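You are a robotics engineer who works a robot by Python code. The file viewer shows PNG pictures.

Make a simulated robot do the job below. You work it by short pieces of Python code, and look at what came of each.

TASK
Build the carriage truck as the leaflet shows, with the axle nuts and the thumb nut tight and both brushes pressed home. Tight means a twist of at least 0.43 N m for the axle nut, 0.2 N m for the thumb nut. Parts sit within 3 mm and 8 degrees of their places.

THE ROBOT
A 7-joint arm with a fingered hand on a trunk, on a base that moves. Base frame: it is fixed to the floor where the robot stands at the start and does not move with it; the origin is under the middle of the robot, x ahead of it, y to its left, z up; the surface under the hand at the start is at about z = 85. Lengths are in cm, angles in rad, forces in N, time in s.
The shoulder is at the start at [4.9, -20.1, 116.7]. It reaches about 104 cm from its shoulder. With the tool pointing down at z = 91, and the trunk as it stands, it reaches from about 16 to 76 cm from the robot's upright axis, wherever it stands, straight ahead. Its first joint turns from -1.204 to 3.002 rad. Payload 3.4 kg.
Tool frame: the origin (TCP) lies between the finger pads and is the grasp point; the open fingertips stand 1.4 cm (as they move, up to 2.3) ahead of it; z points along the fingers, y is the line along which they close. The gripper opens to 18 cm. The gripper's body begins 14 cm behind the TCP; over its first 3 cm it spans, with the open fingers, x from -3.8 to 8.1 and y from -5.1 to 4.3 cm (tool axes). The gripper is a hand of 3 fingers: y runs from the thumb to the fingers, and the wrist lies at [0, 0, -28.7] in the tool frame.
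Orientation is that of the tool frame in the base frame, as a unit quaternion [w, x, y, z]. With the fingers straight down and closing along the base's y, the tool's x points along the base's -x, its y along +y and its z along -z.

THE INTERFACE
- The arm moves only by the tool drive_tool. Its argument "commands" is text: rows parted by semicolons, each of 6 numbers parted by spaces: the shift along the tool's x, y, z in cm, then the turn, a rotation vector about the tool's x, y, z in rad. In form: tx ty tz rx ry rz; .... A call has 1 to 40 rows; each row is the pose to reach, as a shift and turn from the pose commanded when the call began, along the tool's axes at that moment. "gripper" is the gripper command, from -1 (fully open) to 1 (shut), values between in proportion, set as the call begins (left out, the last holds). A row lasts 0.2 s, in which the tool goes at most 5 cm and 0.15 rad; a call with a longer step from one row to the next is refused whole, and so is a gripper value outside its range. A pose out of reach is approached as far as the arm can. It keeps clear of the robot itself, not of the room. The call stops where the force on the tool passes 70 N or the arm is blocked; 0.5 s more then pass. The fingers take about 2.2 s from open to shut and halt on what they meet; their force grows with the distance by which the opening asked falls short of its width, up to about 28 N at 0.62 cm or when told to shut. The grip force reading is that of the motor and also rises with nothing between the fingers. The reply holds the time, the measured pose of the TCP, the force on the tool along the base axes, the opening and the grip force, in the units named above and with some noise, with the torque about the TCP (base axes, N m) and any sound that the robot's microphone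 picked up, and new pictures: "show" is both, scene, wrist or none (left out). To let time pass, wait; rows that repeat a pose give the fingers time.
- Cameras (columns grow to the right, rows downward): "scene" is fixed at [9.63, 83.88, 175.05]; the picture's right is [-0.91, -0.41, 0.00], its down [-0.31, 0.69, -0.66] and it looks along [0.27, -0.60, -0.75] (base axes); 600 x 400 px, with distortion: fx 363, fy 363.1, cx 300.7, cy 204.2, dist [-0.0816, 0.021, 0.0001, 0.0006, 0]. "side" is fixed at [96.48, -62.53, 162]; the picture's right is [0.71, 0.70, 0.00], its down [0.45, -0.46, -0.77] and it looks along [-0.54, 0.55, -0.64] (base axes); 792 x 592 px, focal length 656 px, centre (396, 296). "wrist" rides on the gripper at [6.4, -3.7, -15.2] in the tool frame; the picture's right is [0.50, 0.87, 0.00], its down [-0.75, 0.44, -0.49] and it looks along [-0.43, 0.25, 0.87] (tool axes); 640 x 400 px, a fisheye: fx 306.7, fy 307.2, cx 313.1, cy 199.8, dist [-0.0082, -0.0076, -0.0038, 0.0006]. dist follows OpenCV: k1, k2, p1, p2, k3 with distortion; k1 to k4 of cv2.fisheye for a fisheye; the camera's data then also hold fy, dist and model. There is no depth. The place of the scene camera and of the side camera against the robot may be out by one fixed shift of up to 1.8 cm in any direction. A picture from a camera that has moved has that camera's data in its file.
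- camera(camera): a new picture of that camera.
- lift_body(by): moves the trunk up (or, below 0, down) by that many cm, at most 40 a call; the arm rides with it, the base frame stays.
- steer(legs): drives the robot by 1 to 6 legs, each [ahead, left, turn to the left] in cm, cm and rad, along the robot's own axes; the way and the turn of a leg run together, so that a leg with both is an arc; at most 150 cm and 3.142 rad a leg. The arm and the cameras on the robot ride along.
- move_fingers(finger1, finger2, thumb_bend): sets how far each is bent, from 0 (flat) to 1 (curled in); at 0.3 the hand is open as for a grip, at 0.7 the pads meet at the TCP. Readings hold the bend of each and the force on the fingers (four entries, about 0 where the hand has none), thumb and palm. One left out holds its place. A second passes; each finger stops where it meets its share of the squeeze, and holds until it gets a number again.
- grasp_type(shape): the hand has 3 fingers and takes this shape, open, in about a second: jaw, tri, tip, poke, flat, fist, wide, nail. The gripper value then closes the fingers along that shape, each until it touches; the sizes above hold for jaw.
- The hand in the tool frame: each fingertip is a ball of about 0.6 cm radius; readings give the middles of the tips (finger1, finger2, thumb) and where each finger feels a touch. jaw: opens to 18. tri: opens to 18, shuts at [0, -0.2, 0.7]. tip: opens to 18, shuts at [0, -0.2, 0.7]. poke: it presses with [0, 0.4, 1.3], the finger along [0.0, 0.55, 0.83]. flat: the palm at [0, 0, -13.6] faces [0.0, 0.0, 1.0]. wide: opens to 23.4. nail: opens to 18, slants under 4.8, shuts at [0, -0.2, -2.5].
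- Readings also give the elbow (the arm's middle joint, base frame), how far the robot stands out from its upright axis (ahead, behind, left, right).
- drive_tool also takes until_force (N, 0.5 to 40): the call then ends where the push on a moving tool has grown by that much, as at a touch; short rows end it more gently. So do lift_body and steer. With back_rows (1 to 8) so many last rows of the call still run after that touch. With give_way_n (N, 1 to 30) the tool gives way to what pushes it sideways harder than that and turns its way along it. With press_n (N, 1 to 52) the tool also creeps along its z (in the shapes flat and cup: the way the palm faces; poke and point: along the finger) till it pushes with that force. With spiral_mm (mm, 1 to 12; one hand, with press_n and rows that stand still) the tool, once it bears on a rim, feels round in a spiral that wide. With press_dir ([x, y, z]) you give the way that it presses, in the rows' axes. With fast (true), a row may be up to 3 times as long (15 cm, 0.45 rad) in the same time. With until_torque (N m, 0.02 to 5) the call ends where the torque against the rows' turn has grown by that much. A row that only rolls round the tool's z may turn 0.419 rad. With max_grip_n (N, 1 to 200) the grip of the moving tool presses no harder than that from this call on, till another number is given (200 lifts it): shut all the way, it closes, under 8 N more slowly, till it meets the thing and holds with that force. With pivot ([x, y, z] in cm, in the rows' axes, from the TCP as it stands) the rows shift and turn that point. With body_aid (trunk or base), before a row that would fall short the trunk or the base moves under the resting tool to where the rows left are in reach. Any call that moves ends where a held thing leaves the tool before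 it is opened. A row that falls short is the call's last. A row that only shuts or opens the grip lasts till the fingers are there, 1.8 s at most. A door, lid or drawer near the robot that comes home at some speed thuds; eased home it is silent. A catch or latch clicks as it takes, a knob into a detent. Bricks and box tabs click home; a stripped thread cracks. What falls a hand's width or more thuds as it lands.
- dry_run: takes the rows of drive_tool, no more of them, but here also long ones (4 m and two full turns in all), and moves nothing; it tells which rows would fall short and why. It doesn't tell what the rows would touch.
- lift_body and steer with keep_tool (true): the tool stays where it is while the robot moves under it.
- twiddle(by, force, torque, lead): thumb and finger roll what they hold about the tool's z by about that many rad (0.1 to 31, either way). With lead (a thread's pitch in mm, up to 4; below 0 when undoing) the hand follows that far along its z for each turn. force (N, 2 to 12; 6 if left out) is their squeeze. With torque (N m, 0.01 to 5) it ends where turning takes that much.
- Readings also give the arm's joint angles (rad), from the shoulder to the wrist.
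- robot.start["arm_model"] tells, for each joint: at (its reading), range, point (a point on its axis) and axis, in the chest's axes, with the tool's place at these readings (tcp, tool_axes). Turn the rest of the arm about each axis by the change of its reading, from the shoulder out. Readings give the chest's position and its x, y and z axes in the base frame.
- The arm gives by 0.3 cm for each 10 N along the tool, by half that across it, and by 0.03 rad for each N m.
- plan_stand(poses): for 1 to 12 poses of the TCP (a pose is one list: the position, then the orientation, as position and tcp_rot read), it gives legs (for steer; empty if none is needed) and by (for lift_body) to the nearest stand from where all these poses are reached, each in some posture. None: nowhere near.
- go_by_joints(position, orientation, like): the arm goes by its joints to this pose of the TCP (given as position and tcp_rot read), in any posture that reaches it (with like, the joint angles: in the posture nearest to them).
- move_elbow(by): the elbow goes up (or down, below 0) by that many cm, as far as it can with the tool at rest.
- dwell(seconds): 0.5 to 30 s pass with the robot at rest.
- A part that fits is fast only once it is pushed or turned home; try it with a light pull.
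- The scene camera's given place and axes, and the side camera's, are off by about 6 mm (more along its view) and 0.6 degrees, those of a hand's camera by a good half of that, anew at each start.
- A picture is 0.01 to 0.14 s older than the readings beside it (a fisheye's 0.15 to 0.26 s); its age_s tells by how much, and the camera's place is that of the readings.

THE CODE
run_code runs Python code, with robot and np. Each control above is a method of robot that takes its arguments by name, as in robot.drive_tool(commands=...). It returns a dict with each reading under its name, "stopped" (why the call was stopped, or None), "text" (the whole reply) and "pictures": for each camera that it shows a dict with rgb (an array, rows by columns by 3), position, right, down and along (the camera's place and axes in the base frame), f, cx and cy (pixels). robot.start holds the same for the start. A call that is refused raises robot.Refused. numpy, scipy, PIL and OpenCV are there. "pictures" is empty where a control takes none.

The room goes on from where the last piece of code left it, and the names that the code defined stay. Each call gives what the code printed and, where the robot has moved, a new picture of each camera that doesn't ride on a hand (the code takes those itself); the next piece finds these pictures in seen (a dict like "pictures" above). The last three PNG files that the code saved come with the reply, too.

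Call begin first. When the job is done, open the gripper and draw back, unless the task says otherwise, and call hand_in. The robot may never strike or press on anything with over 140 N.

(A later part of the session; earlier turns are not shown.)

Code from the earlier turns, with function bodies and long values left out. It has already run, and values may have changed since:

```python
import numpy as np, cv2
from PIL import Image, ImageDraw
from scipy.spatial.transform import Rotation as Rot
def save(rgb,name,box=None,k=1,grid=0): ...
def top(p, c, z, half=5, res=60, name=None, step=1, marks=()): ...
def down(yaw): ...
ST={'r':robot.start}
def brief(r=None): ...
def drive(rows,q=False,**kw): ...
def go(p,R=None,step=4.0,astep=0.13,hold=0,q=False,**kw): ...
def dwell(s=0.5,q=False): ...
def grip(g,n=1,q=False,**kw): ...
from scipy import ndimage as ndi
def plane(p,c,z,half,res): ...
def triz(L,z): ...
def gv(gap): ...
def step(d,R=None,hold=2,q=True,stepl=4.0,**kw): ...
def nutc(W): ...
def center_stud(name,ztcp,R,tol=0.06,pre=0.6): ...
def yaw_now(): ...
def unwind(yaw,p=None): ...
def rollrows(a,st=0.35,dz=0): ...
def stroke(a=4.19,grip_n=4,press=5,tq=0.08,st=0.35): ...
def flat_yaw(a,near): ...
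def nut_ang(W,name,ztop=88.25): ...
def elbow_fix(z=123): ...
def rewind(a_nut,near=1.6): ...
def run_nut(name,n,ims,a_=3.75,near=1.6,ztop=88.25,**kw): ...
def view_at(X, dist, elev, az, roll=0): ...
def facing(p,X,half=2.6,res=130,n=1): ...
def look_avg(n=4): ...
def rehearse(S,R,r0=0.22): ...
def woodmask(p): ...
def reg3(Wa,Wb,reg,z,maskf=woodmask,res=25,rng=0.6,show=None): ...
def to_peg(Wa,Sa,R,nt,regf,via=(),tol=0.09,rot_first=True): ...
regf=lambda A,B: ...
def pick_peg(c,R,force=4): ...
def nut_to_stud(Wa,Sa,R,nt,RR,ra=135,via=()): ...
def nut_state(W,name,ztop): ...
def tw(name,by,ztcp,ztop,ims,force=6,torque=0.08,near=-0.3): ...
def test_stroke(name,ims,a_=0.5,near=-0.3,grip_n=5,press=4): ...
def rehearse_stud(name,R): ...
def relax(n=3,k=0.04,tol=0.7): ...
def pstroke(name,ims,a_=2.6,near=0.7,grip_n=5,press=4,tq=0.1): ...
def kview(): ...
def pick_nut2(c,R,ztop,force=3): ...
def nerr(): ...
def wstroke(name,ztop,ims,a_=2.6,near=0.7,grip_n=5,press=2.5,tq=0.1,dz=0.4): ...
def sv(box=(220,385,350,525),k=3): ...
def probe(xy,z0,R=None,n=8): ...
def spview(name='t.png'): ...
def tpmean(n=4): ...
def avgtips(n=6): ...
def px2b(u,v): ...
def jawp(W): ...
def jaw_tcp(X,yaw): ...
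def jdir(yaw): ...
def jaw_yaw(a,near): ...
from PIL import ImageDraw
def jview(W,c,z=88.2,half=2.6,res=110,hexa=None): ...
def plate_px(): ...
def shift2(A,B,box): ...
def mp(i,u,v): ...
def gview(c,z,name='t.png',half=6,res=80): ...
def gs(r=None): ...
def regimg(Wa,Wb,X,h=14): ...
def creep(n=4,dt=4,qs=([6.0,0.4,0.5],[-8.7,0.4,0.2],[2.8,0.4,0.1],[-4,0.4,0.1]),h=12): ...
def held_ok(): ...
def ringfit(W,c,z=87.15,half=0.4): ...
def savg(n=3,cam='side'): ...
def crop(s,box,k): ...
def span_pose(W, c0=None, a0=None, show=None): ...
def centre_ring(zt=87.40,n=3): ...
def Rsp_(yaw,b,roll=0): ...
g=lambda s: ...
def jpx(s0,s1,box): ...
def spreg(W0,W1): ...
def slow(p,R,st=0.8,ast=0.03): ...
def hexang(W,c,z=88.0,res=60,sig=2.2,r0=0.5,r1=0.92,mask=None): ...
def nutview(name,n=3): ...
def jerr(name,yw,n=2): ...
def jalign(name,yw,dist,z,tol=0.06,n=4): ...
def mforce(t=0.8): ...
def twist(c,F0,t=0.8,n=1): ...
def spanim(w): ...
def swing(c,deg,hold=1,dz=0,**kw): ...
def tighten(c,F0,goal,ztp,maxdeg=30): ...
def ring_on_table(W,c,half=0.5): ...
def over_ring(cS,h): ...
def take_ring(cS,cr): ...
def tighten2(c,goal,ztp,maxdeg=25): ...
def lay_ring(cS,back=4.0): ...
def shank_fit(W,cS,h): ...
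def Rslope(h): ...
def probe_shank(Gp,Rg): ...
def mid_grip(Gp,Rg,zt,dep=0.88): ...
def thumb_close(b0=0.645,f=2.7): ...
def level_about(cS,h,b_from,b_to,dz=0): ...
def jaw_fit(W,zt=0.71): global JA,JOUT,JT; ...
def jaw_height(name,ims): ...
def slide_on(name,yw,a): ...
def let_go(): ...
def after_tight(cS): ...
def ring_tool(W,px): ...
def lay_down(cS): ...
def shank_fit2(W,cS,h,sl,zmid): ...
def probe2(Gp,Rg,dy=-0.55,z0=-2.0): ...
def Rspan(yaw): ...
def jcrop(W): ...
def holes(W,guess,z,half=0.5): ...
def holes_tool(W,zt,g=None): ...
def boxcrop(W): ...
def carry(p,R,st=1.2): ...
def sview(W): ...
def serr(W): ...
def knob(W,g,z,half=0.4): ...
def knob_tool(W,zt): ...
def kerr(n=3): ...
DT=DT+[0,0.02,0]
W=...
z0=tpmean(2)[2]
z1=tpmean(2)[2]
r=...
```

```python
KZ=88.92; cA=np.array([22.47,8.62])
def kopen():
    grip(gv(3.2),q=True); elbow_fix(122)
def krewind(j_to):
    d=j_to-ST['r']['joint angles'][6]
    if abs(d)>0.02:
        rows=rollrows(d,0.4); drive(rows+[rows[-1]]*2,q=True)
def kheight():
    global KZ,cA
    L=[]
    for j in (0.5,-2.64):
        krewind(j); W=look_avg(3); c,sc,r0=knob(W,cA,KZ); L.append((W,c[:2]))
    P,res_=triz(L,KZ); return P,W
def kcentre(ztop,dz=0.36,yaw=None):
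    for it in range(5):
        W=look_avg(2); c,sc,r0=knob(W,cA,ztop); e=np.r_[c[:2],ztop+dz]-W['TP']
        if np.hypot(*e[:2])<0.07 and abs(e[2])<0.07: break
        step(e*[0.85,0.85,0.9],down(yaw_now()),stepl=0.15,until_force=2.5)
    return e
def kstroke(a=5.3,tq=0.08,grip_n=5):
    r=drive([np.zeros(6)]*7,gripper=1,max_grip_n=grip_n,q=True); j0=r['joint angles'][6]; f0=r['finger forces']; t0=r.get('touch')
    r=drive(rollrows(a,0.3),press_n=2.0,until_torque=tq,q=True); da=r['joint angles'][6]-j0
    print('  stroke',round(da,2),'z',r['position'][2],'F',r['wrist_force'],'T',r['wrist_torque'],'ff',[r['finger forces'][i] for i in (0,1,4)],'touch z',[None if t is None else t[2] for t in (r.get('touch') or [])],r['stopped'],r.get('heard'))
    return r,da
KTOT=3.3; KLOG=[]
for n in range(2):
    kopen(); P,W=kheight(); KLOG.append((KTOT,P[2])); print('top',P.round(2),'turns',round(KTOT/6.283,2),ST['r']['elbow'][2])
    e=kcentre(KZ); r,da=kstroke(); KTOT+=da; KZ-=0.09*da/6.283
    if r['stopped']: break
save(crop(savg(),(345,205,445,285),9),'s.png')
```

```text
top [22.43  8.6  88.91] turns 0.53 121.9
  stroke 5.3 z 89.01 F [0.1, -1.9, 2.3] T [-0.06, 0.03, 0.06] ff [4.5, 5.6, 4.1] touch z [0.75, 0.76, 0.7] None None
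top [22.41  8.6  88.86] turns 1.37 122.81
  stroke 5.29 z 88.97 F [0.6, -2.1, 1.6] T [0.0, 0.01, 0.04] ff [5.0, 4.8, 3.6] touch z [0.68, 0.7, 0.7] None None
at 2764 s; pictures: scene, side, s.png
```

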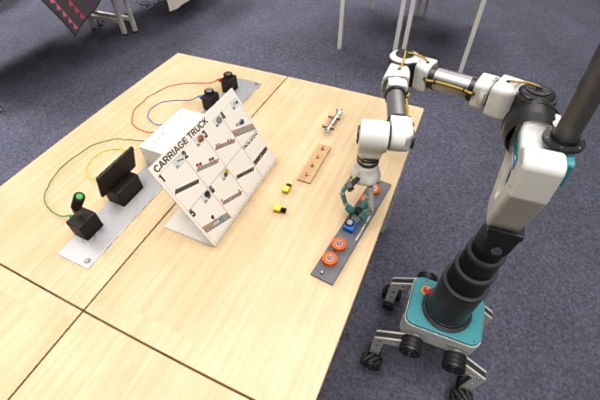

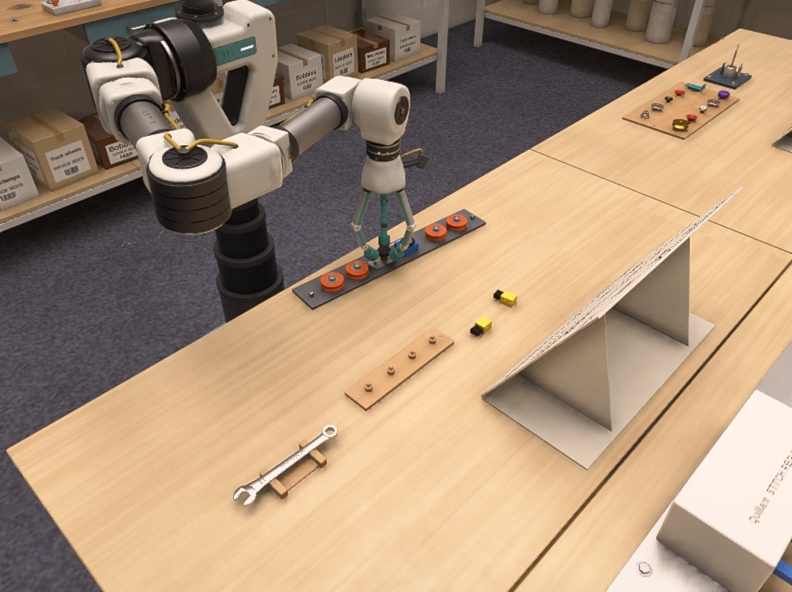

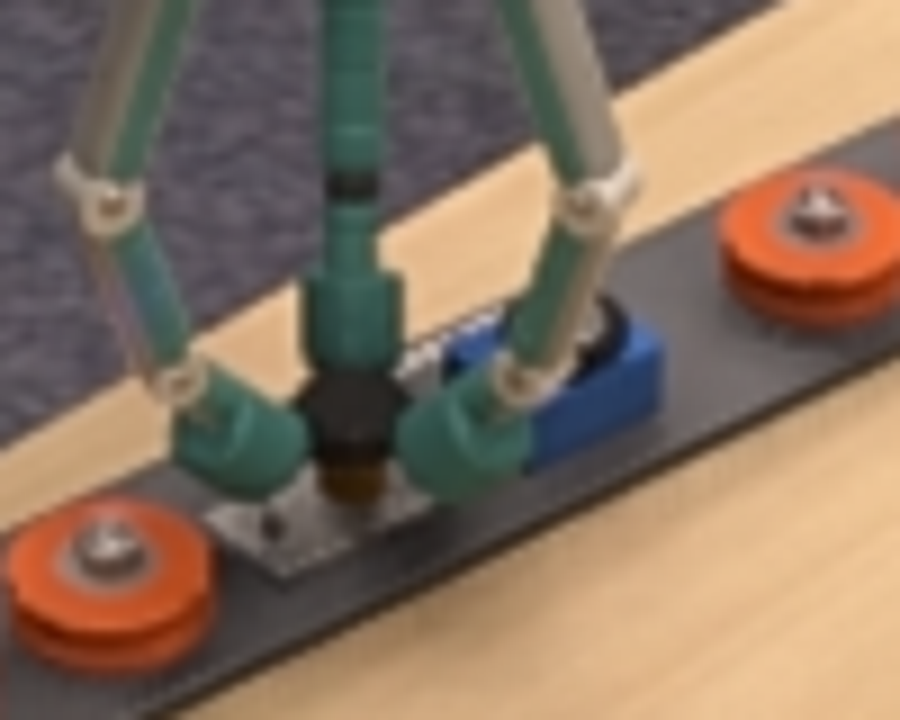

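```python
for n in range(5):
    kopen(); P,W=kheight(); KLOG.append((KTOT,P[2])); print('top',P.round(2),'KZ',round(KZ,2),'turns',round(KTOT/6.283,2),ST['r']['elbow'][2])
    KZ=0.6*KZ+0.4*P[2]
    e=kcentre(KZ,dz=0.44); r,da=kstroke(); KTOT+=da; KZ-=0.1*da/6.283
    if r['stopped']: break
save(crop(savg(),(345,205,445,285),9),'s.png')
```

```text
top [22.47  8.62 88.95] KZ 88.77 turns 2.21 120.04
  stroke 5.29 z 89.04 F [1.3, 1.6, 1.1] T [0.01, 0.02, -0.01] ff [5.6, 4.7, 5.0] touch z [0.68, 0.69, 0.82] None None
top [22.45  8.58 88.8 ] KZ 88.76 turns 3.05 122.31
  stroke 5.29 z 89.08 F [0.5, -0.3, 1.9] T [-0.02, 0.0, 0.05] ff [4.5, 4.8, 4.6] touch z [0.71, 0.67, 0.73] None None
top [22.5   8.6  88.66] KZ 88.69 turns 3.89 120.07
  stroke 1.67 z 88.96 F [-0.8, -0.2, 1.2] T [-0.01, 0.01, 0.1] ff [4.6, 5.2, 4.6] touch z [0.71, 0.73, 0.72] stopped in row 7: the torque grew by the amount asked; the commanded pose is now the measured one None
at 2807 s; pictures: scene, side, s.png
```

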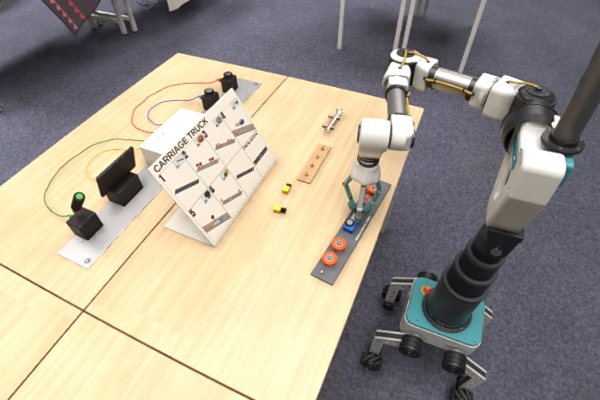

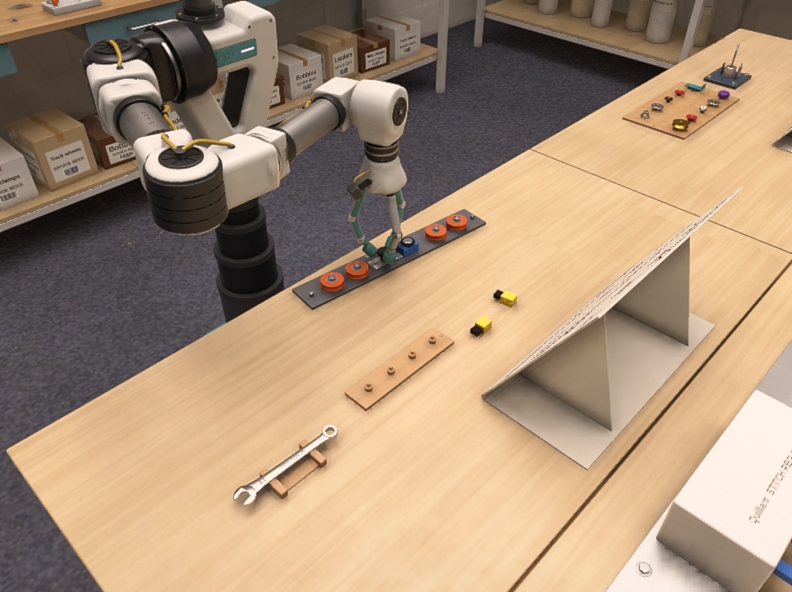

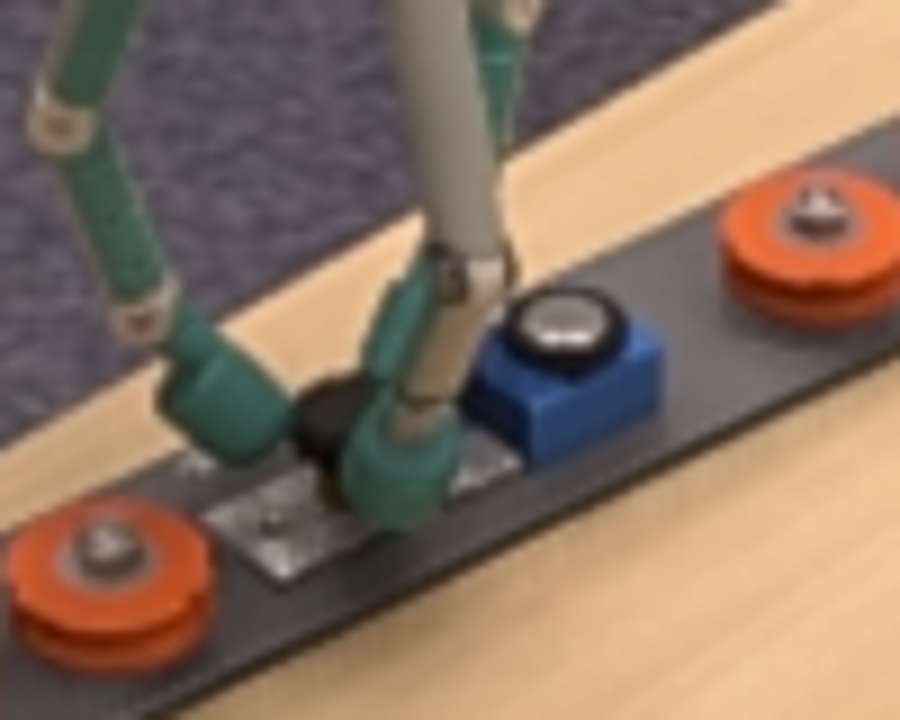

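```python
def tzm(n=5):
    return np.mean([dwell(0.5,q=True)['wrist_torque'][2] for i in range(n)])
print('Tz held',tzm()); gs()
kopen(); print('Tz free',tzm()); P,W=kheight(); print(P)
krewind(2.6); step([0,0,3],stepl=0.6); grip(0.1,q=True)
s=savg(8); im=crop(s,(362,240,412,275),18); d=ImageDraw.Draw(im)
save(im,'s.png')
go([22.47,13,90.5],down(0.94),q=True,step=1.5,hold=3) if False else None
```

```text
Tz held 0.07400000000000001
  tips [[1.26, 0.86, 0.73], [-1.5, 0.85, 0.62], [-0.04, -1.67, 0.68]] ff [5.1, 5.1, 4.3] touch [[1.13, 0.73, 0.72], [-1.11, 0.74, 0.73], [0.04, -1.36, 0.71]] [0.65, 0.65, 0.65]
Tz free 0.0
[22.51   8.629 88.735]
at 2823 s; pictures: scene, side, s.png
```

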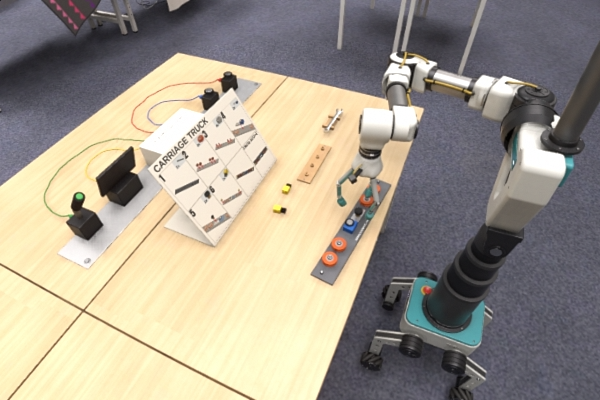

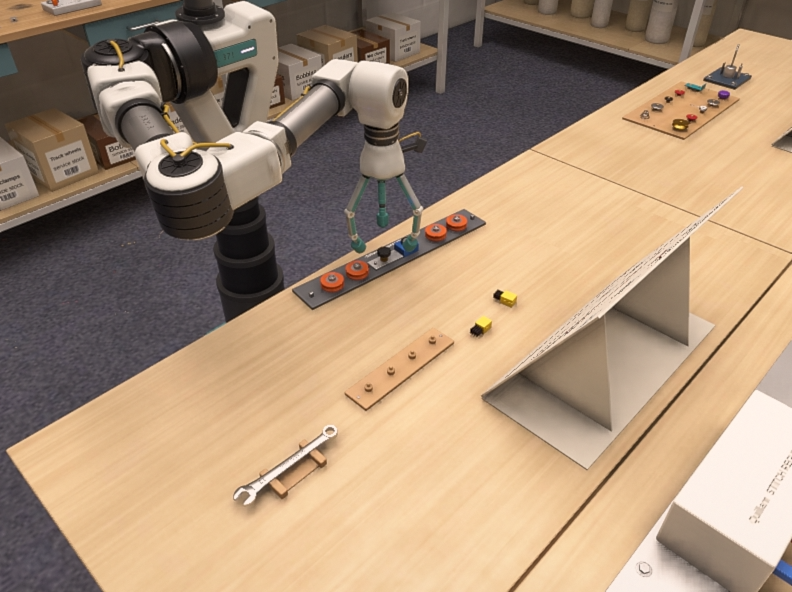

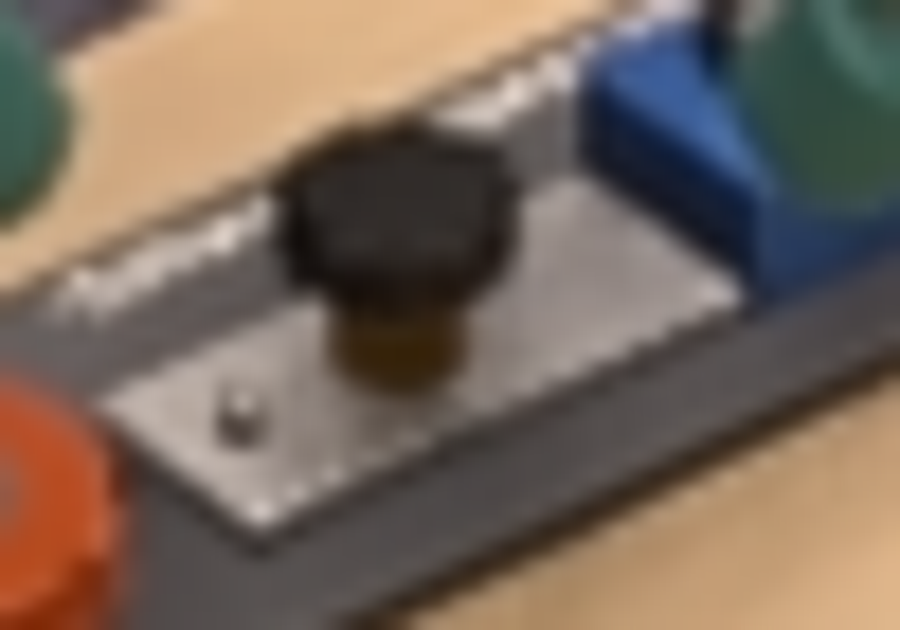

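```python
KZ=88.62
grip(gv(3.3),q=True,max_grip_n=8); krewind(-0.9)
step([0,0,-1.5],stepl=0.5); e=kcentre(KZ,dz=0.3); print(e,yaw_now())
def lobe(W):
    c,sc,r0=knob(W,cA,KZ); res=60; I=plane(W,c,KZ,1.6,res).astype(np.float32).mean(2); th=np.linspace(0,2*np.pi,240,endpoint=False); acc=0
    for r_ in (1.1,1.15,1.2):
        v=ndi.map_coordinates(I,[(1.6-r_*np.cos(th))*res,(1.6-r_*np.sin(th))*res],order=1); v=np.clip(v,0,90); acc=acc+(v*np.exp(12j*th)).mean()
    return round(np.degrees(np.angle(acc))/12,1),round(abs(acc),1)
print('lobe',lobe(look_avg(3)))
r=drive([np.zeros(6)]*8,gripper=1,max_grip_n=8,q=True); gs(); print(tzm(4),'lobe',lobe(look_avg(3)))
def ktight(goal,n,da=0.05):
    for k in range(n):
        r=drive([np.array([0,0,0,0,0,da*f]) for f in (0.33,0.66,1,1)],q=True); T=tzm(4); W=look_avg(2)
        print(k,'yaw',round(np.degrees(yaw_now()),1),'Tz',round(T,3),'F',ST['r']['mean force'],'lobe',lobe(W),r['stopped'],r.get('heard')); gs()
        if T>=goal or r['stopped']: break
    return T
T=ktight(0.27,9)
save(crop(look_avg(2),(253,115,373,235),6),'w.png')
```

```text
[ 0.027  0.052 -0.001] 1.1893228000026113
lobe (np.float64(14.2), np.float64(8.4))
  tips [[1.53, 0.81, 0.69], [-1.54, 0.87, 0.76], [0.05, -1.67, 0.77]] ff [5.0, 5.7, 5.6] touch [[1.13, 0.74, 0.75], [-1.22, 0.73, 0.82], [0.0, -1.32, 0.68]] [0.65, 0.65, 0.65]
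-0.0075 lobe (np.float64(13.2), np.float64(5.1))
0 yaw 65.3 Tz 0.078 F [-0.32, 0.58, 0.14] lobe (np.float64(12.5), np.float64(6.9)) None None
  tips [[1.63, 0.75, 0.67], [-1.56, 0.89, 0.83], [0.05, -1.67, 0.77]] ff [7.2, 7.8, 7.7] touch [[1.25, 0.78, 0.72], [-1.29, 0.55, 0.81], [0.08, -1.32, 0.69]] [0.65, 0.65, 0.65]
1 yaw 62.5 Tz 0.148 F [1.69, -0.16, -0.22] lobe (np.float64(13.3), np.float64(9.1)) None None
  tips [[1.63, 0.75, 0.67], [-1.49, 0.78, 0.66], [0.05, -1.67, 0.77]] ff [7.9, 7.7, 9.1] touch [[1.15, 0.71, 0.69], [-1.21, 0.57, 0.73], [0.13, -1.36, 0.67]] [0.65, 0.65, 0.65]
2 yaw 59.6 Tz 0.132 F [1.18, 1.18, -0.77] lobe (np.float64(13.2), np.float64(5.1)) None None
  tips [[1.55, 0.78, 0.72], [-1.61, 0.87, 0.78], [0.05, -1.67, 0.77]] ff [8.1, 8.7, 6.8] touch [[1.12, 0.73, 0.64], [-1.29, 0.73, 0.78], [-0.01, -1.3, 0.7]] [0.65, 0.65, 0.65]
3 yaw 56.6 Tz 0.135 F [2.71, -0.74, -0.24] lobe (np.float64(13.8), np.float64(8.3)) None None
  tips [[1.6, 0.85, 0.67], [-1.63, 0.84, 0.69], [0.05, -1.67, 0.77]] ff [7.7, 8.3, 7.1] touch [[1.2, 0.7, 0.69], [-1.2, 0.69, 0.67], [-0.13, -1.29, 0.64]] [0.65, 0.65, 0.65]
4 yaw 54.0 Tz 0.053 F [0.71, 1.84, 0.1] lobe (np.float64(14.2), np.float64(7.7)) None None
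  tips [[1.54, 0.93, 0.71], [-1.45, 0.79, 0.69], [-0.04, -1.83, 0.72]] ff [4.6, 5.2, 6.7] touch [[1.21, 0.55, 0.72], [-1.07, 0.66, 0.66], [-0.11, -1.35, 0.67]] [0.65, 0.65, 0.65]
5 yaw 51.1 Tz 0.008 F [0.5, 1.82, 0.58] lobe (np.float64(13.9), np.float64(9.5)) None None
  tips [[1.65, 0.86, 0.68], [-1.45, 0.79, 0.69], [-0.04, -1.83, 0.72]] ff [5.0, 4.2, 7.1] touch [[1.35, 0.51, 0.67], [-1.09, 0.67, 0.7], [-0.04, -1.4, 0.73]] [0.65, 0.65, 0.65]
6 yaw 48.2 Tz 0.07 F [0.77, 2.4, -0.27] lobe (np.float64(14.1), np.float64(9.4)) None None
  tips [[1.6, 0.69, 0.67], [-1.5, 0.72, 0.67], [-0.04, -1.83, 0.72]] ff [6.9, 6.7, 9.1] touch [[1.34, 0.48, 0.72], [-1.09, 0.5, 0.73], [-0.04, -1.36, 0.73]] [0.65, 0.66, 0.64]
7 yaw 45.2 Tz 0.095 F [1.12, 1.39, 0.22] lobe (np.float64(14.1), np.float64(10.2)) None None
  tips [[1.6, 0.69, 0.67], [-1.54, 0.71, 0.69], [-0.04, -1.83, 0.72]] ff [6.7, 6.1, 8.6] touch [[1.19, 0.45, 0.67], [-1.08, 0.49, 0.7], [-0.01, -1.3, 0.68]] [0.65, 0.66, 0.64]
8 yaw 42.7 Tz 0.138 F [1.84, 1.63, -0.24] lobe (np.float64(13.6), np.float64(10.3)) None None
  tips [[1.39, 0.76, 0.71], [-1.48, 0.84, 0.78], [-0.04, -1.83, 0.72]] ff [6.4, 7.3, 9.4] touch [[1.21, 0.53, 0.68], [-1.24, 0.45, 0.82], [-0.02, -1.36, 0.67]] [0.66, 0.65, 0.65]
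at 2866 s; pictures: scene, side, w.png
```

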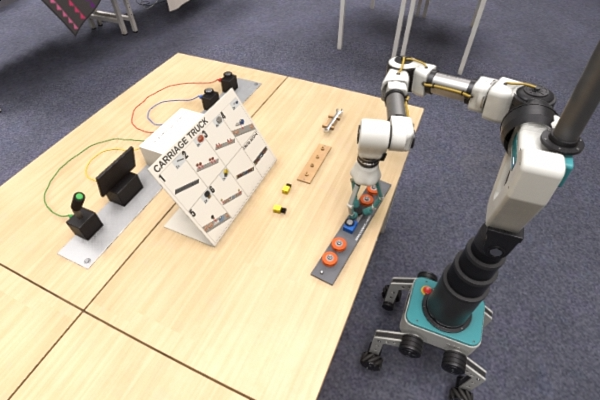

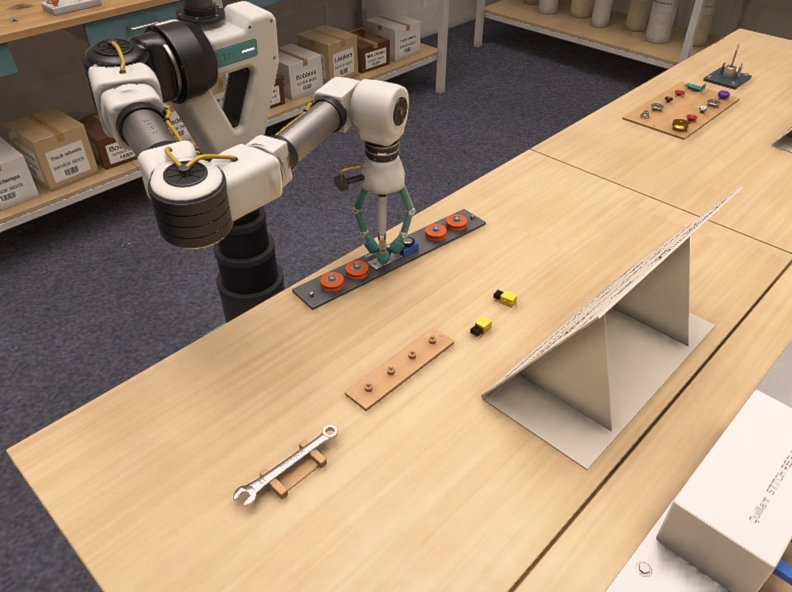

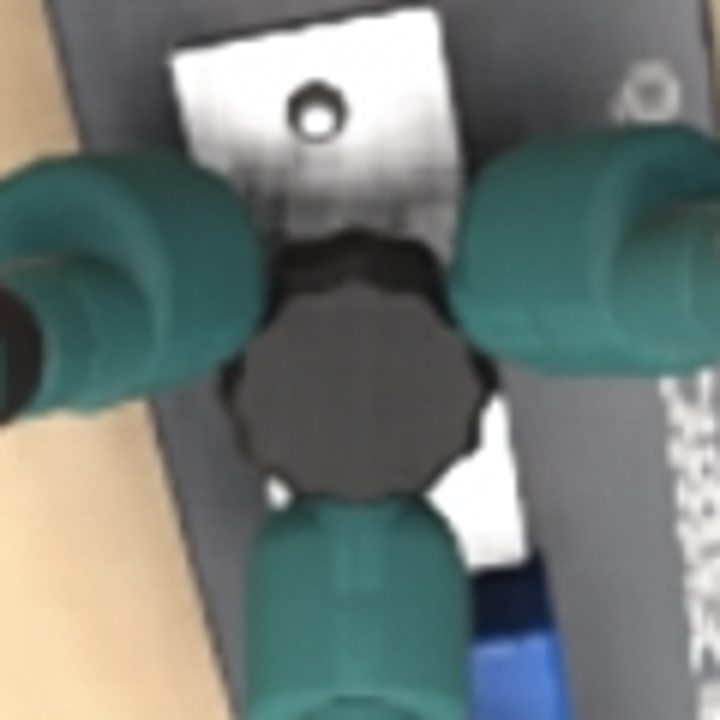

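```python
grip(gv(3.3),q=True); krewind(-0.9); e=kcentre(KZ,dz=0.3); print(e,'lobe',lobe(look_avg(3)))
r=drive([np.zeros(6)]*10,gripper=1,max_grip_n=16,q=False); gs(); print(tzm(4),'lobe',lobe(look_avg(3))); gs()
T=ktight(0.27,7,da=0.04)
save(crop(look_avg(2),(253,115,373,235),6),'w.png')
```

```text
[-0.055 -0.019 -0.004] lobe (np.float64(13.6), np.float64(7.6))
t 2871.0 p [22.65, 8.63, 88.86] z [-0.003  0.001 -1.   ] yaw 1.179 F [1.0, -1.3, 0.3] T [-0.01, 0.0, 0.05] gap 2.29 gf 11.6 ff [10.3, 9.2, 0.0, 0.1, 10.8, 0.0] stop None
  tips [[1.51, 0.88, 0.69], [-1.49, 0.81, 0.73], [0.03, -1.63, 0.77]] ff [10.3, 9.2, 10.8] touch [[1.28, 0.67, 0.68], [-1.15, 0.69, 0.71], [-0.04, -1.28, 0.66]] [0.65, 0.65, 0.65]
0.042499999999999996 lobe (np.float64(13.5), np.float64(8.8))
  tips [[1.51, 0.88, 0.69], [-1.49, 0.81, 0.73], [0.03, -1.63, 0.77]] ff [12.5, 11.9, 12.9] touch [[1.17, 0.72, 0.71], [-1.2, 0.66, 0.65], [0.0, -1.24, 0.7]] [0.65, 0.65, 0.65]
0 yaw 65.3 Tz 0.112 F [-1.75, -0.23, 0.14] lobe (np.float64(12.4), np.float64(7.9)) None None
  tips [[1.5, 0.92, 0.75], [-1.38, 0.86, 0.69], [0.0, -1.59, 0.59]] ff [16.4, 14.8, 14.4] touch [[1.14, 0.85, 0.68], [-1.23, 0.74, 0.68], [-0.02, -1.19, 0.58]] [0.65, 0.65, 0.65]
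1 yaw 63.2 Tz 0.16 F [-1.97, 0.15, -0.04] lobe (np.float64(10.8), np.float64(10.9)) None None
  tips [[1.5, 0.92, 0.75], [-1.55, 0.94, 0.73], [0.0, -1.59, 0.59]] ff [16.6, 15.8, 15.2] touch [[1.21, 0.73, 0.72], [-1.17, 0.78, 0.73], [0.11, -1.21, 0.6]] [0.65, 0.65, 0.65]
2 yaw 61.0 Tz 0.183 F [-2.88, -0.29, 0.05] lobe (np.float64(6.9), np.float64(4.6)) None None
  tips [[1.5, 0.92, 0.75], [-1.55, 0.94, 0.73], [0.0, -1.59, 0.59]] ff [16.8, 15.7, 14.3] touch [[1.28, 0.81, 0.73], [-1.14, 0.69, 0.73], [0.04, -1.28, 0.55]] [0.65, 0.65, 0.65]
3 yaw 58.8 Tz 0.185 F [-2.5, 0.3, -0.56] lobe (np.float64(6.6), np.float64(10.9)) None None
  tips [[1.5, 0.92, 0.75], [-1.55, 0.87, 0.56], [0.03, -1.64, 0.67]] ff [16.7, 16.4, 14.3] touch [[1.17, 0.78, 0.66], [-1.13, 0.7, 0.63], [0.13, -1.19, 0.67]] [0.65, 0.65, 0.65]
4 yaw 56.4 Tz 0.2 F [-3.45, 1.45, -0.52] lobe (np.float64(5.0), np.float64(7.2)) None None
  tips [[1.5, 0.92, 0.75], [-1.38, 0.85, 0.62], [0.03, -1.64, 0.67]] ff [16.8, 16.2, 12.9] touch [[1.22, 0.68, 0.67], [-1.2, 0.68, 0.57], [0.07, -1.36, 0.66]] [0.65, 0.66, 0.65]
5 yaw 54.2 Tz 0.188 F [-3.65, 1.7, 0.31] lobe (np.float64(2.5), np.float64(8.5)) None None
  tips [[1.5, 0.92, 0.75], [-1.5, 0.91, 0.61], [0.03, -1.64, 0.67]] ff [16.9, 16.9, 13.5] touch [[1.18, 0.8, 0.71], [-1.2, 0.62, 0.63], [0.06, -1.39, 0.68]] [0.65, 0.66, 0.65]
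6 yaw 51.8 Tz 0.198 F [-2.75, -0.28, -0.14] lobe (np.float64(0.1), np.float64(6.7)) None None
  tips [[1.5, 0.92, 0.75], [-1.28, 0.88, 0.66], [0.03, -1.64, 0.67]] ff [17.2, 16.1, 14.1] touch [[1.22, 0.71, 0.74], [-1.19, 0.65, 0.58], [0.07, -1.3, 0.69]] [0.65, 0.66, 0.65]
at 2894 s; pictures: scene, side, w.png
```

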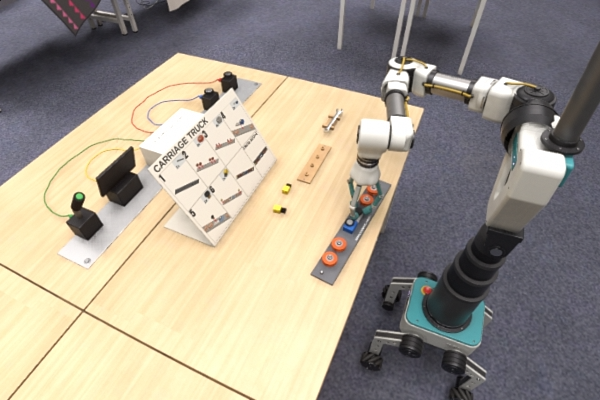

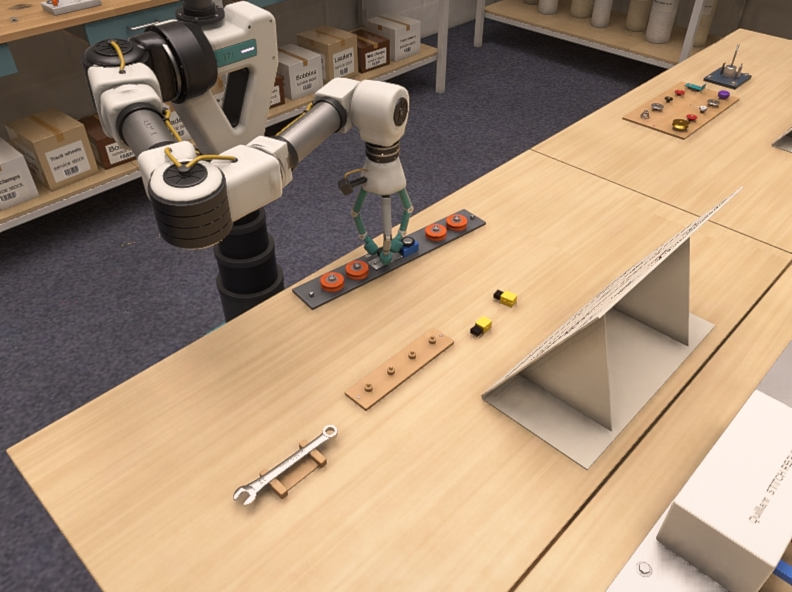

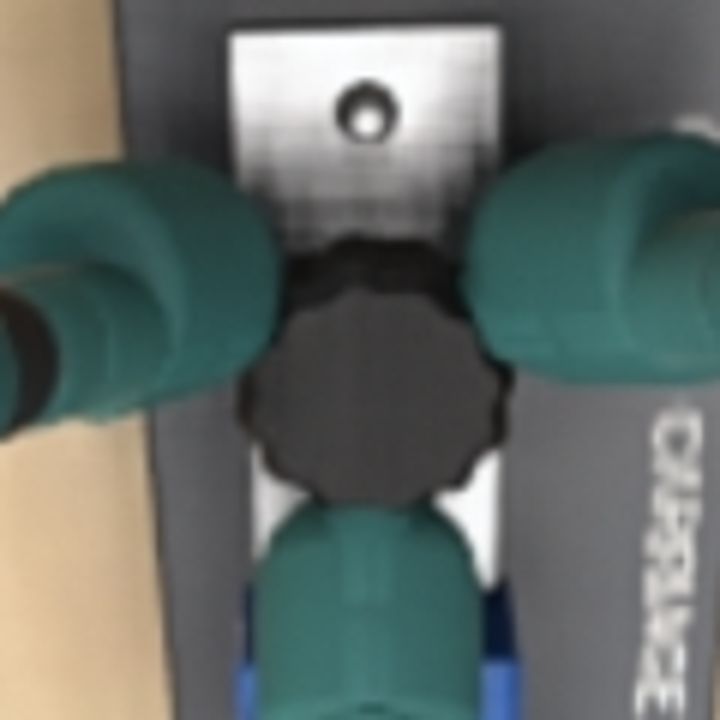

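```python
T=ktight(0.285,9,da=0.07)
save(crop(look_avg(2),(253,115,373,235),6),'w.png')
```

```text
0 yaw 47.6 Tz 0.075 F [2.56, -2.05, -0.11] lobe (np.float64(-0.1), np.float64(9.3)) None None
  tips [[1.67, 0.8, 0.7], [-1.42, 0.71, 0.65], [0.02, -1.5, 0.72]] ff [18.7, 15.0, 11.3] touch [[1.4, 0.83, 0.71], [-1.13, 0.62, 0.56], [0.06, -1.17, 0.73]] [0.65, 0.66, 0.66]
1 yaw 43.7 Tz 0.075 F [3.26, -2.14, 0.1] lobe (np.float64(0.0), np.float64(9.5)) None None
  tips [[1.67, 0.91, 0.75], [-1.42, 0.82, 0.56], [0.02, -1.5, 0.72]] ff [19.5, 15.3, 9.7] touch [[1.39, 0.79, 0.73], [-1.04, 0.7, 0.58], [0.09, -1.16, 0.74]] [0.65, 0.66, 0.66]
2 yaw 39.7 Tz 0.112 F [2.09, -4.61, 0.1] lobe (np.float64(-0.1), np.float64(5.4)) None None
  tips [[1.66, 0.79, 0.66], [-1.42, 0.87, 0.58], [0.03, -1.55, 0.58]] ff [20.5, 15.1, 8.7] touch [[1.33, 0.77, 0.73], [-1.02, 0.75, 0.58], [-0.04, -1.18, 0.61]] [0.64, 0.66, 0.65]
3 yaw 35.3 Tz 0.025 F [7.82, -4.35, 3.5] lobe (np.float64(-2.7), np.float64(3.2)) None None
  tips [[-1.11, 0.38, -0.02], [-0.4, -0.8, 0.33], [0.0, -0.78, 0.63]] ff [0.1, 0.0, 22.3] touch [None, None, [0.02, -0.76, 0.58]] [0.74, 0.72, 0.68]
4 yaw 31.4 Tz 0.05 F [9.07, -4.36, 2.33] lobe (np.float64(-3.1), np.float64(2.6)) None None
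  tips [[-1.11, 0.38, -0.02], [-0.4, -0.8, 0.33], [0.0, -0.78, 0.63]] ff [0.1, 0.0, 23.1] touch [None, None, [-0.05, -0.75, 0.56]] [0.74, 0.72, 0.68]
5 yaw 27.3 Tz 0.045 F [8.24, -3.41, 3.31] lobe (np.float64(-0.5), np.float64(0.5)) None None
  tips [[-1.46, 0.32, 0.24], [-0.37, -1.02, 0.47], [-0.03, -0.87, 0.72]] ff [0.0, 0.0, 0.0] touch None [0.75, 0.72, 0.68]
6 yaw 23.4 Tz 0.04 F [8.56, -3.5, 0.91] lobe (np.float64(-4.3), np.float64(0.5)) None None
  tips [[-1.46, 0.32, 0.24], [-0.37, -1.02, 0.47], [-0.05, -0.8, 0.56]] ff [0.0, 0.0, 0.0] touch None [0.75, 0.72, 0.68]
7 yaw 19.5 Tz 0.02 F [3.22, -2.2, 0.06] lobe (np.float64(-4.5), np.float64(2.4)) stopped in row 4: the held thing left the tool; the commanded pose is now the measured one None
  tips [[-1.46, 0.32, 0.24], [-0.37, -1.02, 0.47], [0.01, -0.72, 0.61]] ff [0.0, 0.0, 0.0] touch None [0.75, 0.72, 0.69]
at 2922 s; pictures: scene, side, w.png
```

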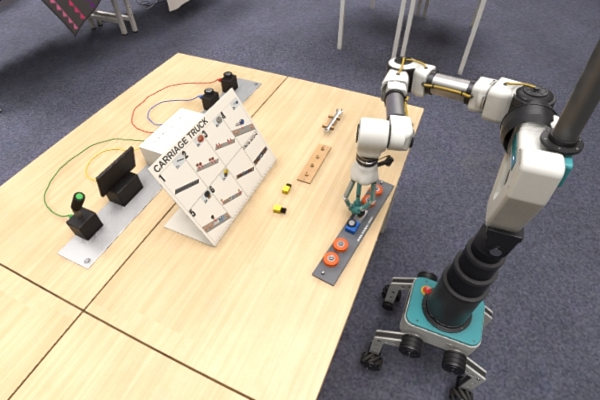

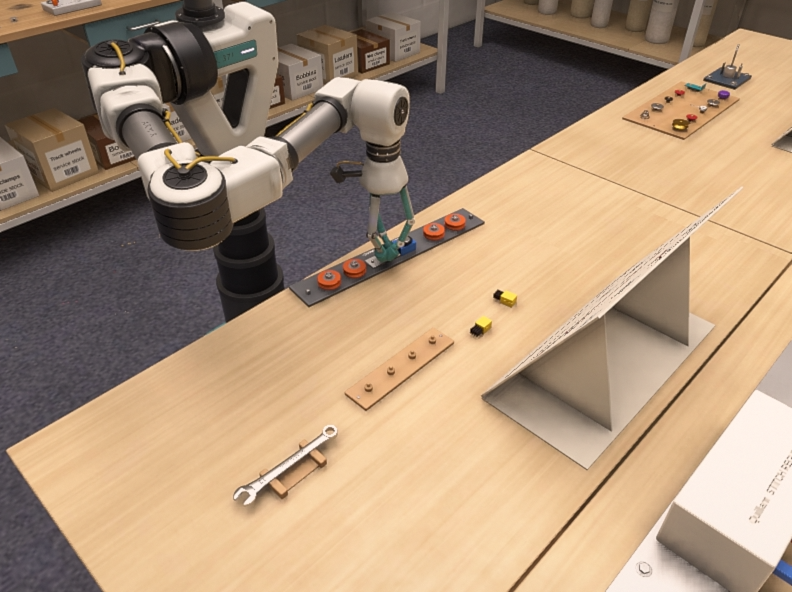

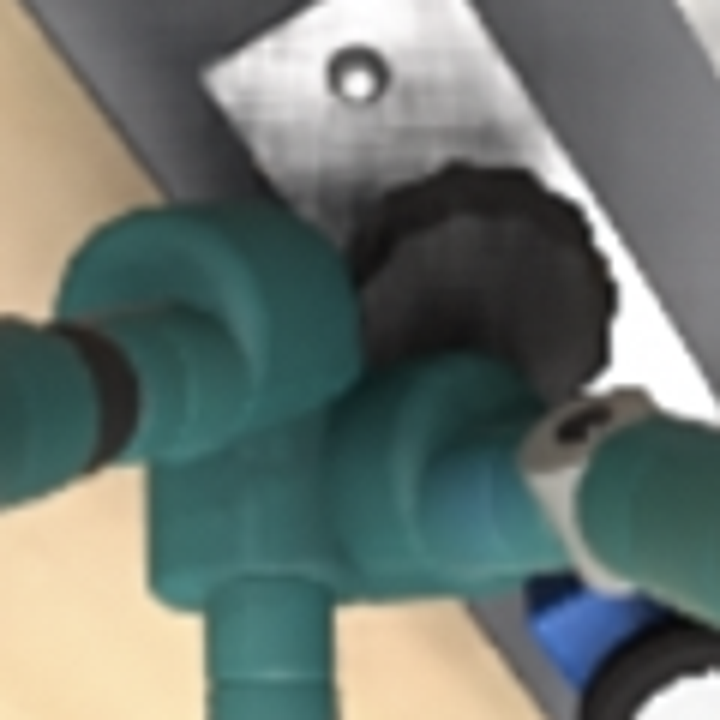

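```python
step([0.3,-0.15,0.2],stepl=0.1); print(mforce()); step([0.1,0,2.0],stepl=0.25); print(mforce())
grip(0.3,q=True,max_grip_n=8); gs(); go([22,11,92],down(0.94),q=True,step=1,hold=3)
W=look_avg(4); save(top(W,(22,9),85.9,half=9,res=50),'a.png'); Image.fromarray(W['rgb'].astype(np.uint8)).save('w.png'); save(crop(savg(),(280,195,500,320),5),'s.png')
```

```text
(array([ 0.13, -0.3 ,  0.42]), array([ 0.02, -0.01,  0.03]))
(array([-0.22, -0.09, -0.2 ]), array([ 0.  , -0.02,  0.  ]))
  tips [[3.16, 1.92, 0.68], [-3.23, 1.85, 0.84], [0.05, -3.82, 0.71]] ff [0.1, 0.0, 0.0] touch None [0.56, 0.56, 0.56]
at 2930 s; pictures: scene, side, a.png, w.png, s.png
```

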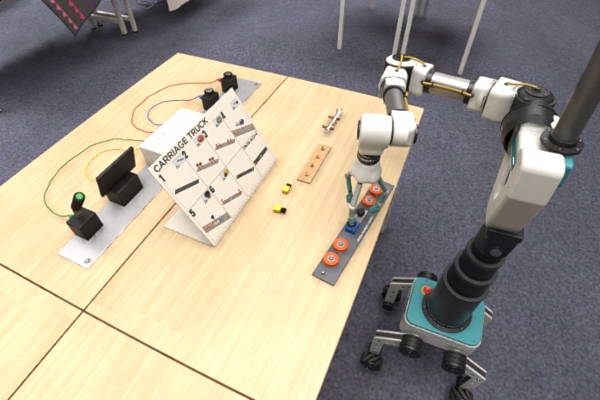

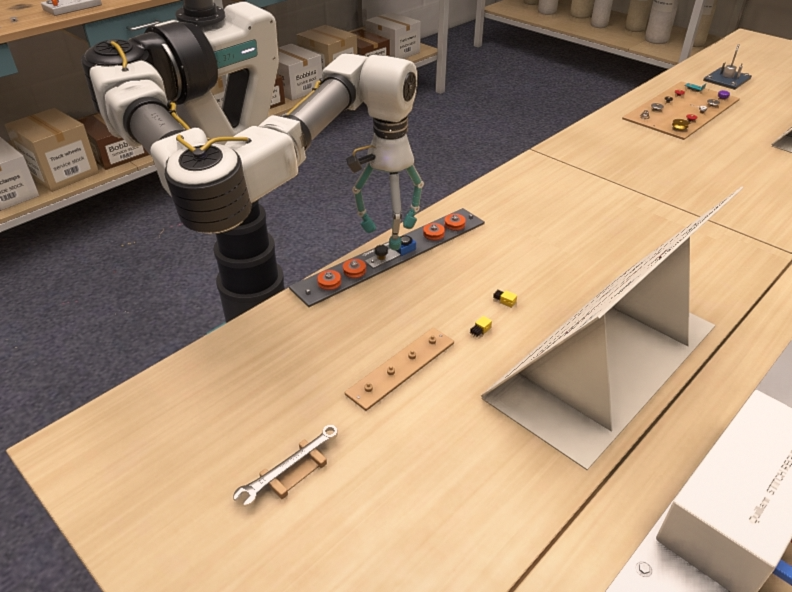

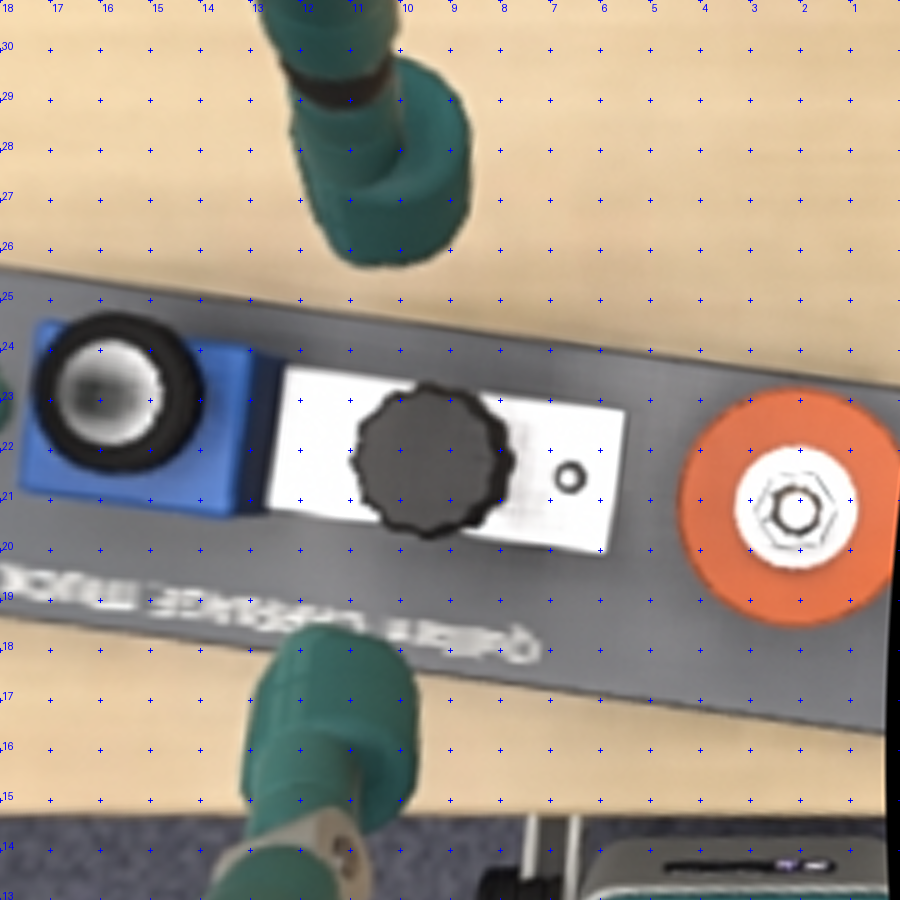

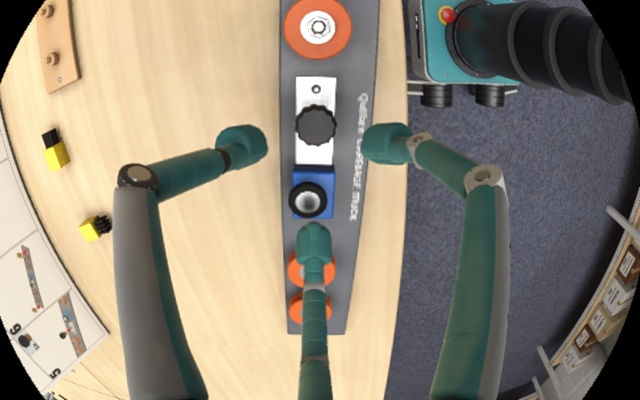

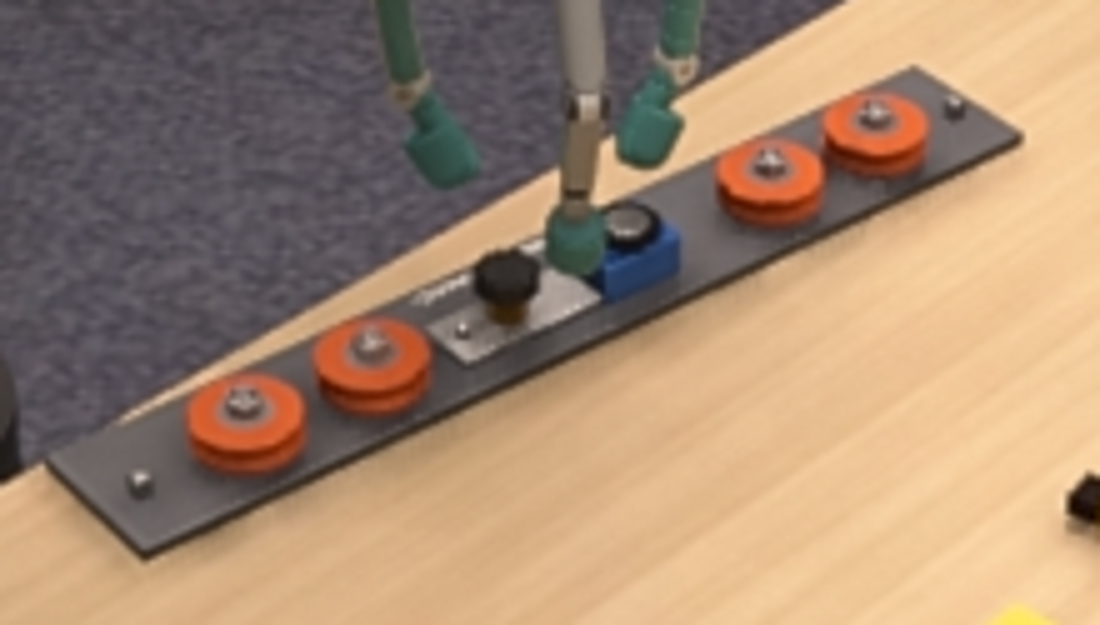

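```python
cA=np.array([21.72,8.8]); c,sc,r0=knob(W,cA,88.6,half=0.6); print(c,sc); cA=c[:2]; W_top=W
go([30,9,94],down(0.94),q=True,step=2); unwind(2.6,np.array([33,12,94.]))
R=down(2.6); ax=np.array([0,1,0.]); R2=Rot.from_rotvec(ax*0.35).as_matrix()@R
go([31,13,90],R2,q=True,step=1.5,hold=3); brief(); Wo=look_avg(8); print(Wo['position'])
Image.fromarray(Wo['rgb'].astype(np.uint8)).save('w.png')
```

```text
[21.72  8.68 88.6 ] 0.20407624435595714
t 2934.9 p [32.83, 12.03, 93.99] z [ 0.001  0.004 -1.   ] yaw 2.605 F [0.2, -0.4, 0.5] T [0.02, -0.01, 0.0] gap 6.18 gf 0.1 ff [0.0, 0.1, 0.0, 0.0, 0.1, 0.0] stop None
[1.597, 0.239, -1.447, 1.841, 1.557, -1.689, -2.569] [23.8, -23.28, 118.29]
t 2936.4 p [31.0, 13.19, 89.98] z [-0.345 -0.004 -0.939] yaw 2.568 F [0.3, -0.1, -0.2] T [0.01, 0.01, 0.02] gap 6.18 gf 0.1 ff [0.1, 0.0, 0.0, 0.0, 0.0, 0.0] stop None
[ 43.75   13.141 102.191]
at 2936 s; pictures: scene, side, w.png
```

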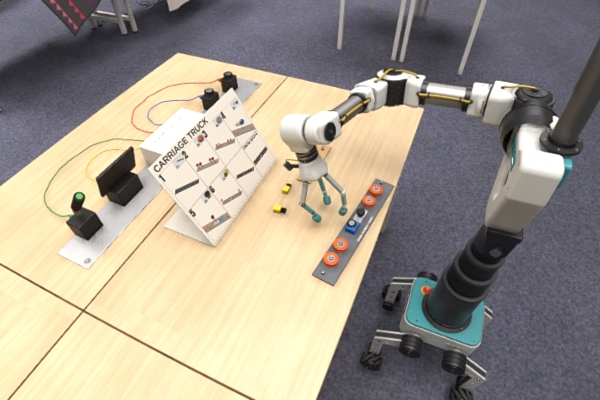

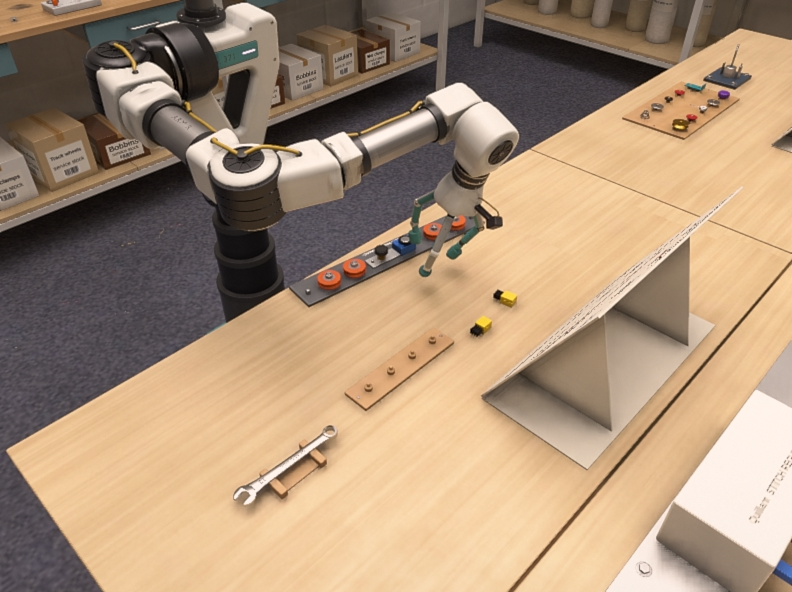

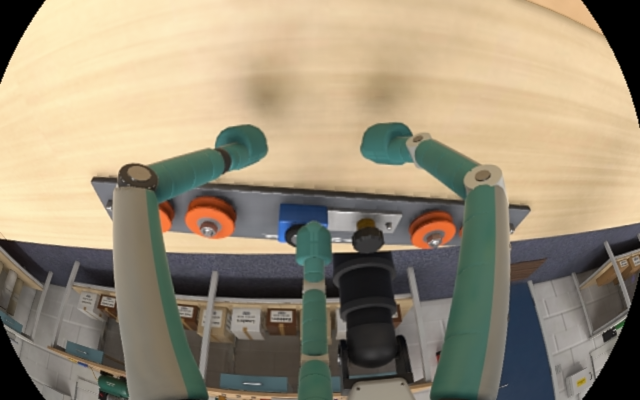

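```python
def prof(Wo,X,circs,half=2.6,res=170):
    im,d=facing(Wo,X,half,res); ex=np.cross([0,0,1],d); ex/=np.linalg.norm(ex); ey=-np.cross(d,ex); C=np.array(Wo['position']); D=ImageDraw.Draw(im)
    for (c,z,r_,col) in circs:
        for t in np.arange(0,6.28,0.25):
            P=np.array([c[0]+r_*np.cos(t),c[1]+r_*np.sin(t),z]); v=P-C; Q=C+v*((X-C)@d)/(v@d)-X; u_,v_=(Q@ex+half)*res,(Q@ey+half)*res; D.ellipse([u_-2,v_-2,u_+2,v_+2],fill=col)
    return im
im=prof(Wo,np.array([21.65,8.0,87.2]),[(cA,88.6,1.15,(0,255,0)),(cA,87.8,1.33,(255,0,0)),(cA,86.0,0.73,(0,255,255)),((21.45,6.5),86.0,0.32,(0,255,255)),((21.45,6.5),86.8,0.2,(255,0,255))])
a=np.asarray(im).astype(np.float32); im=Image.fromarray((255*(a/255)**0.6).astype(np.uint8)); save(im,'a.png')
```

```text
at 2936 s; pictures: a.png
```

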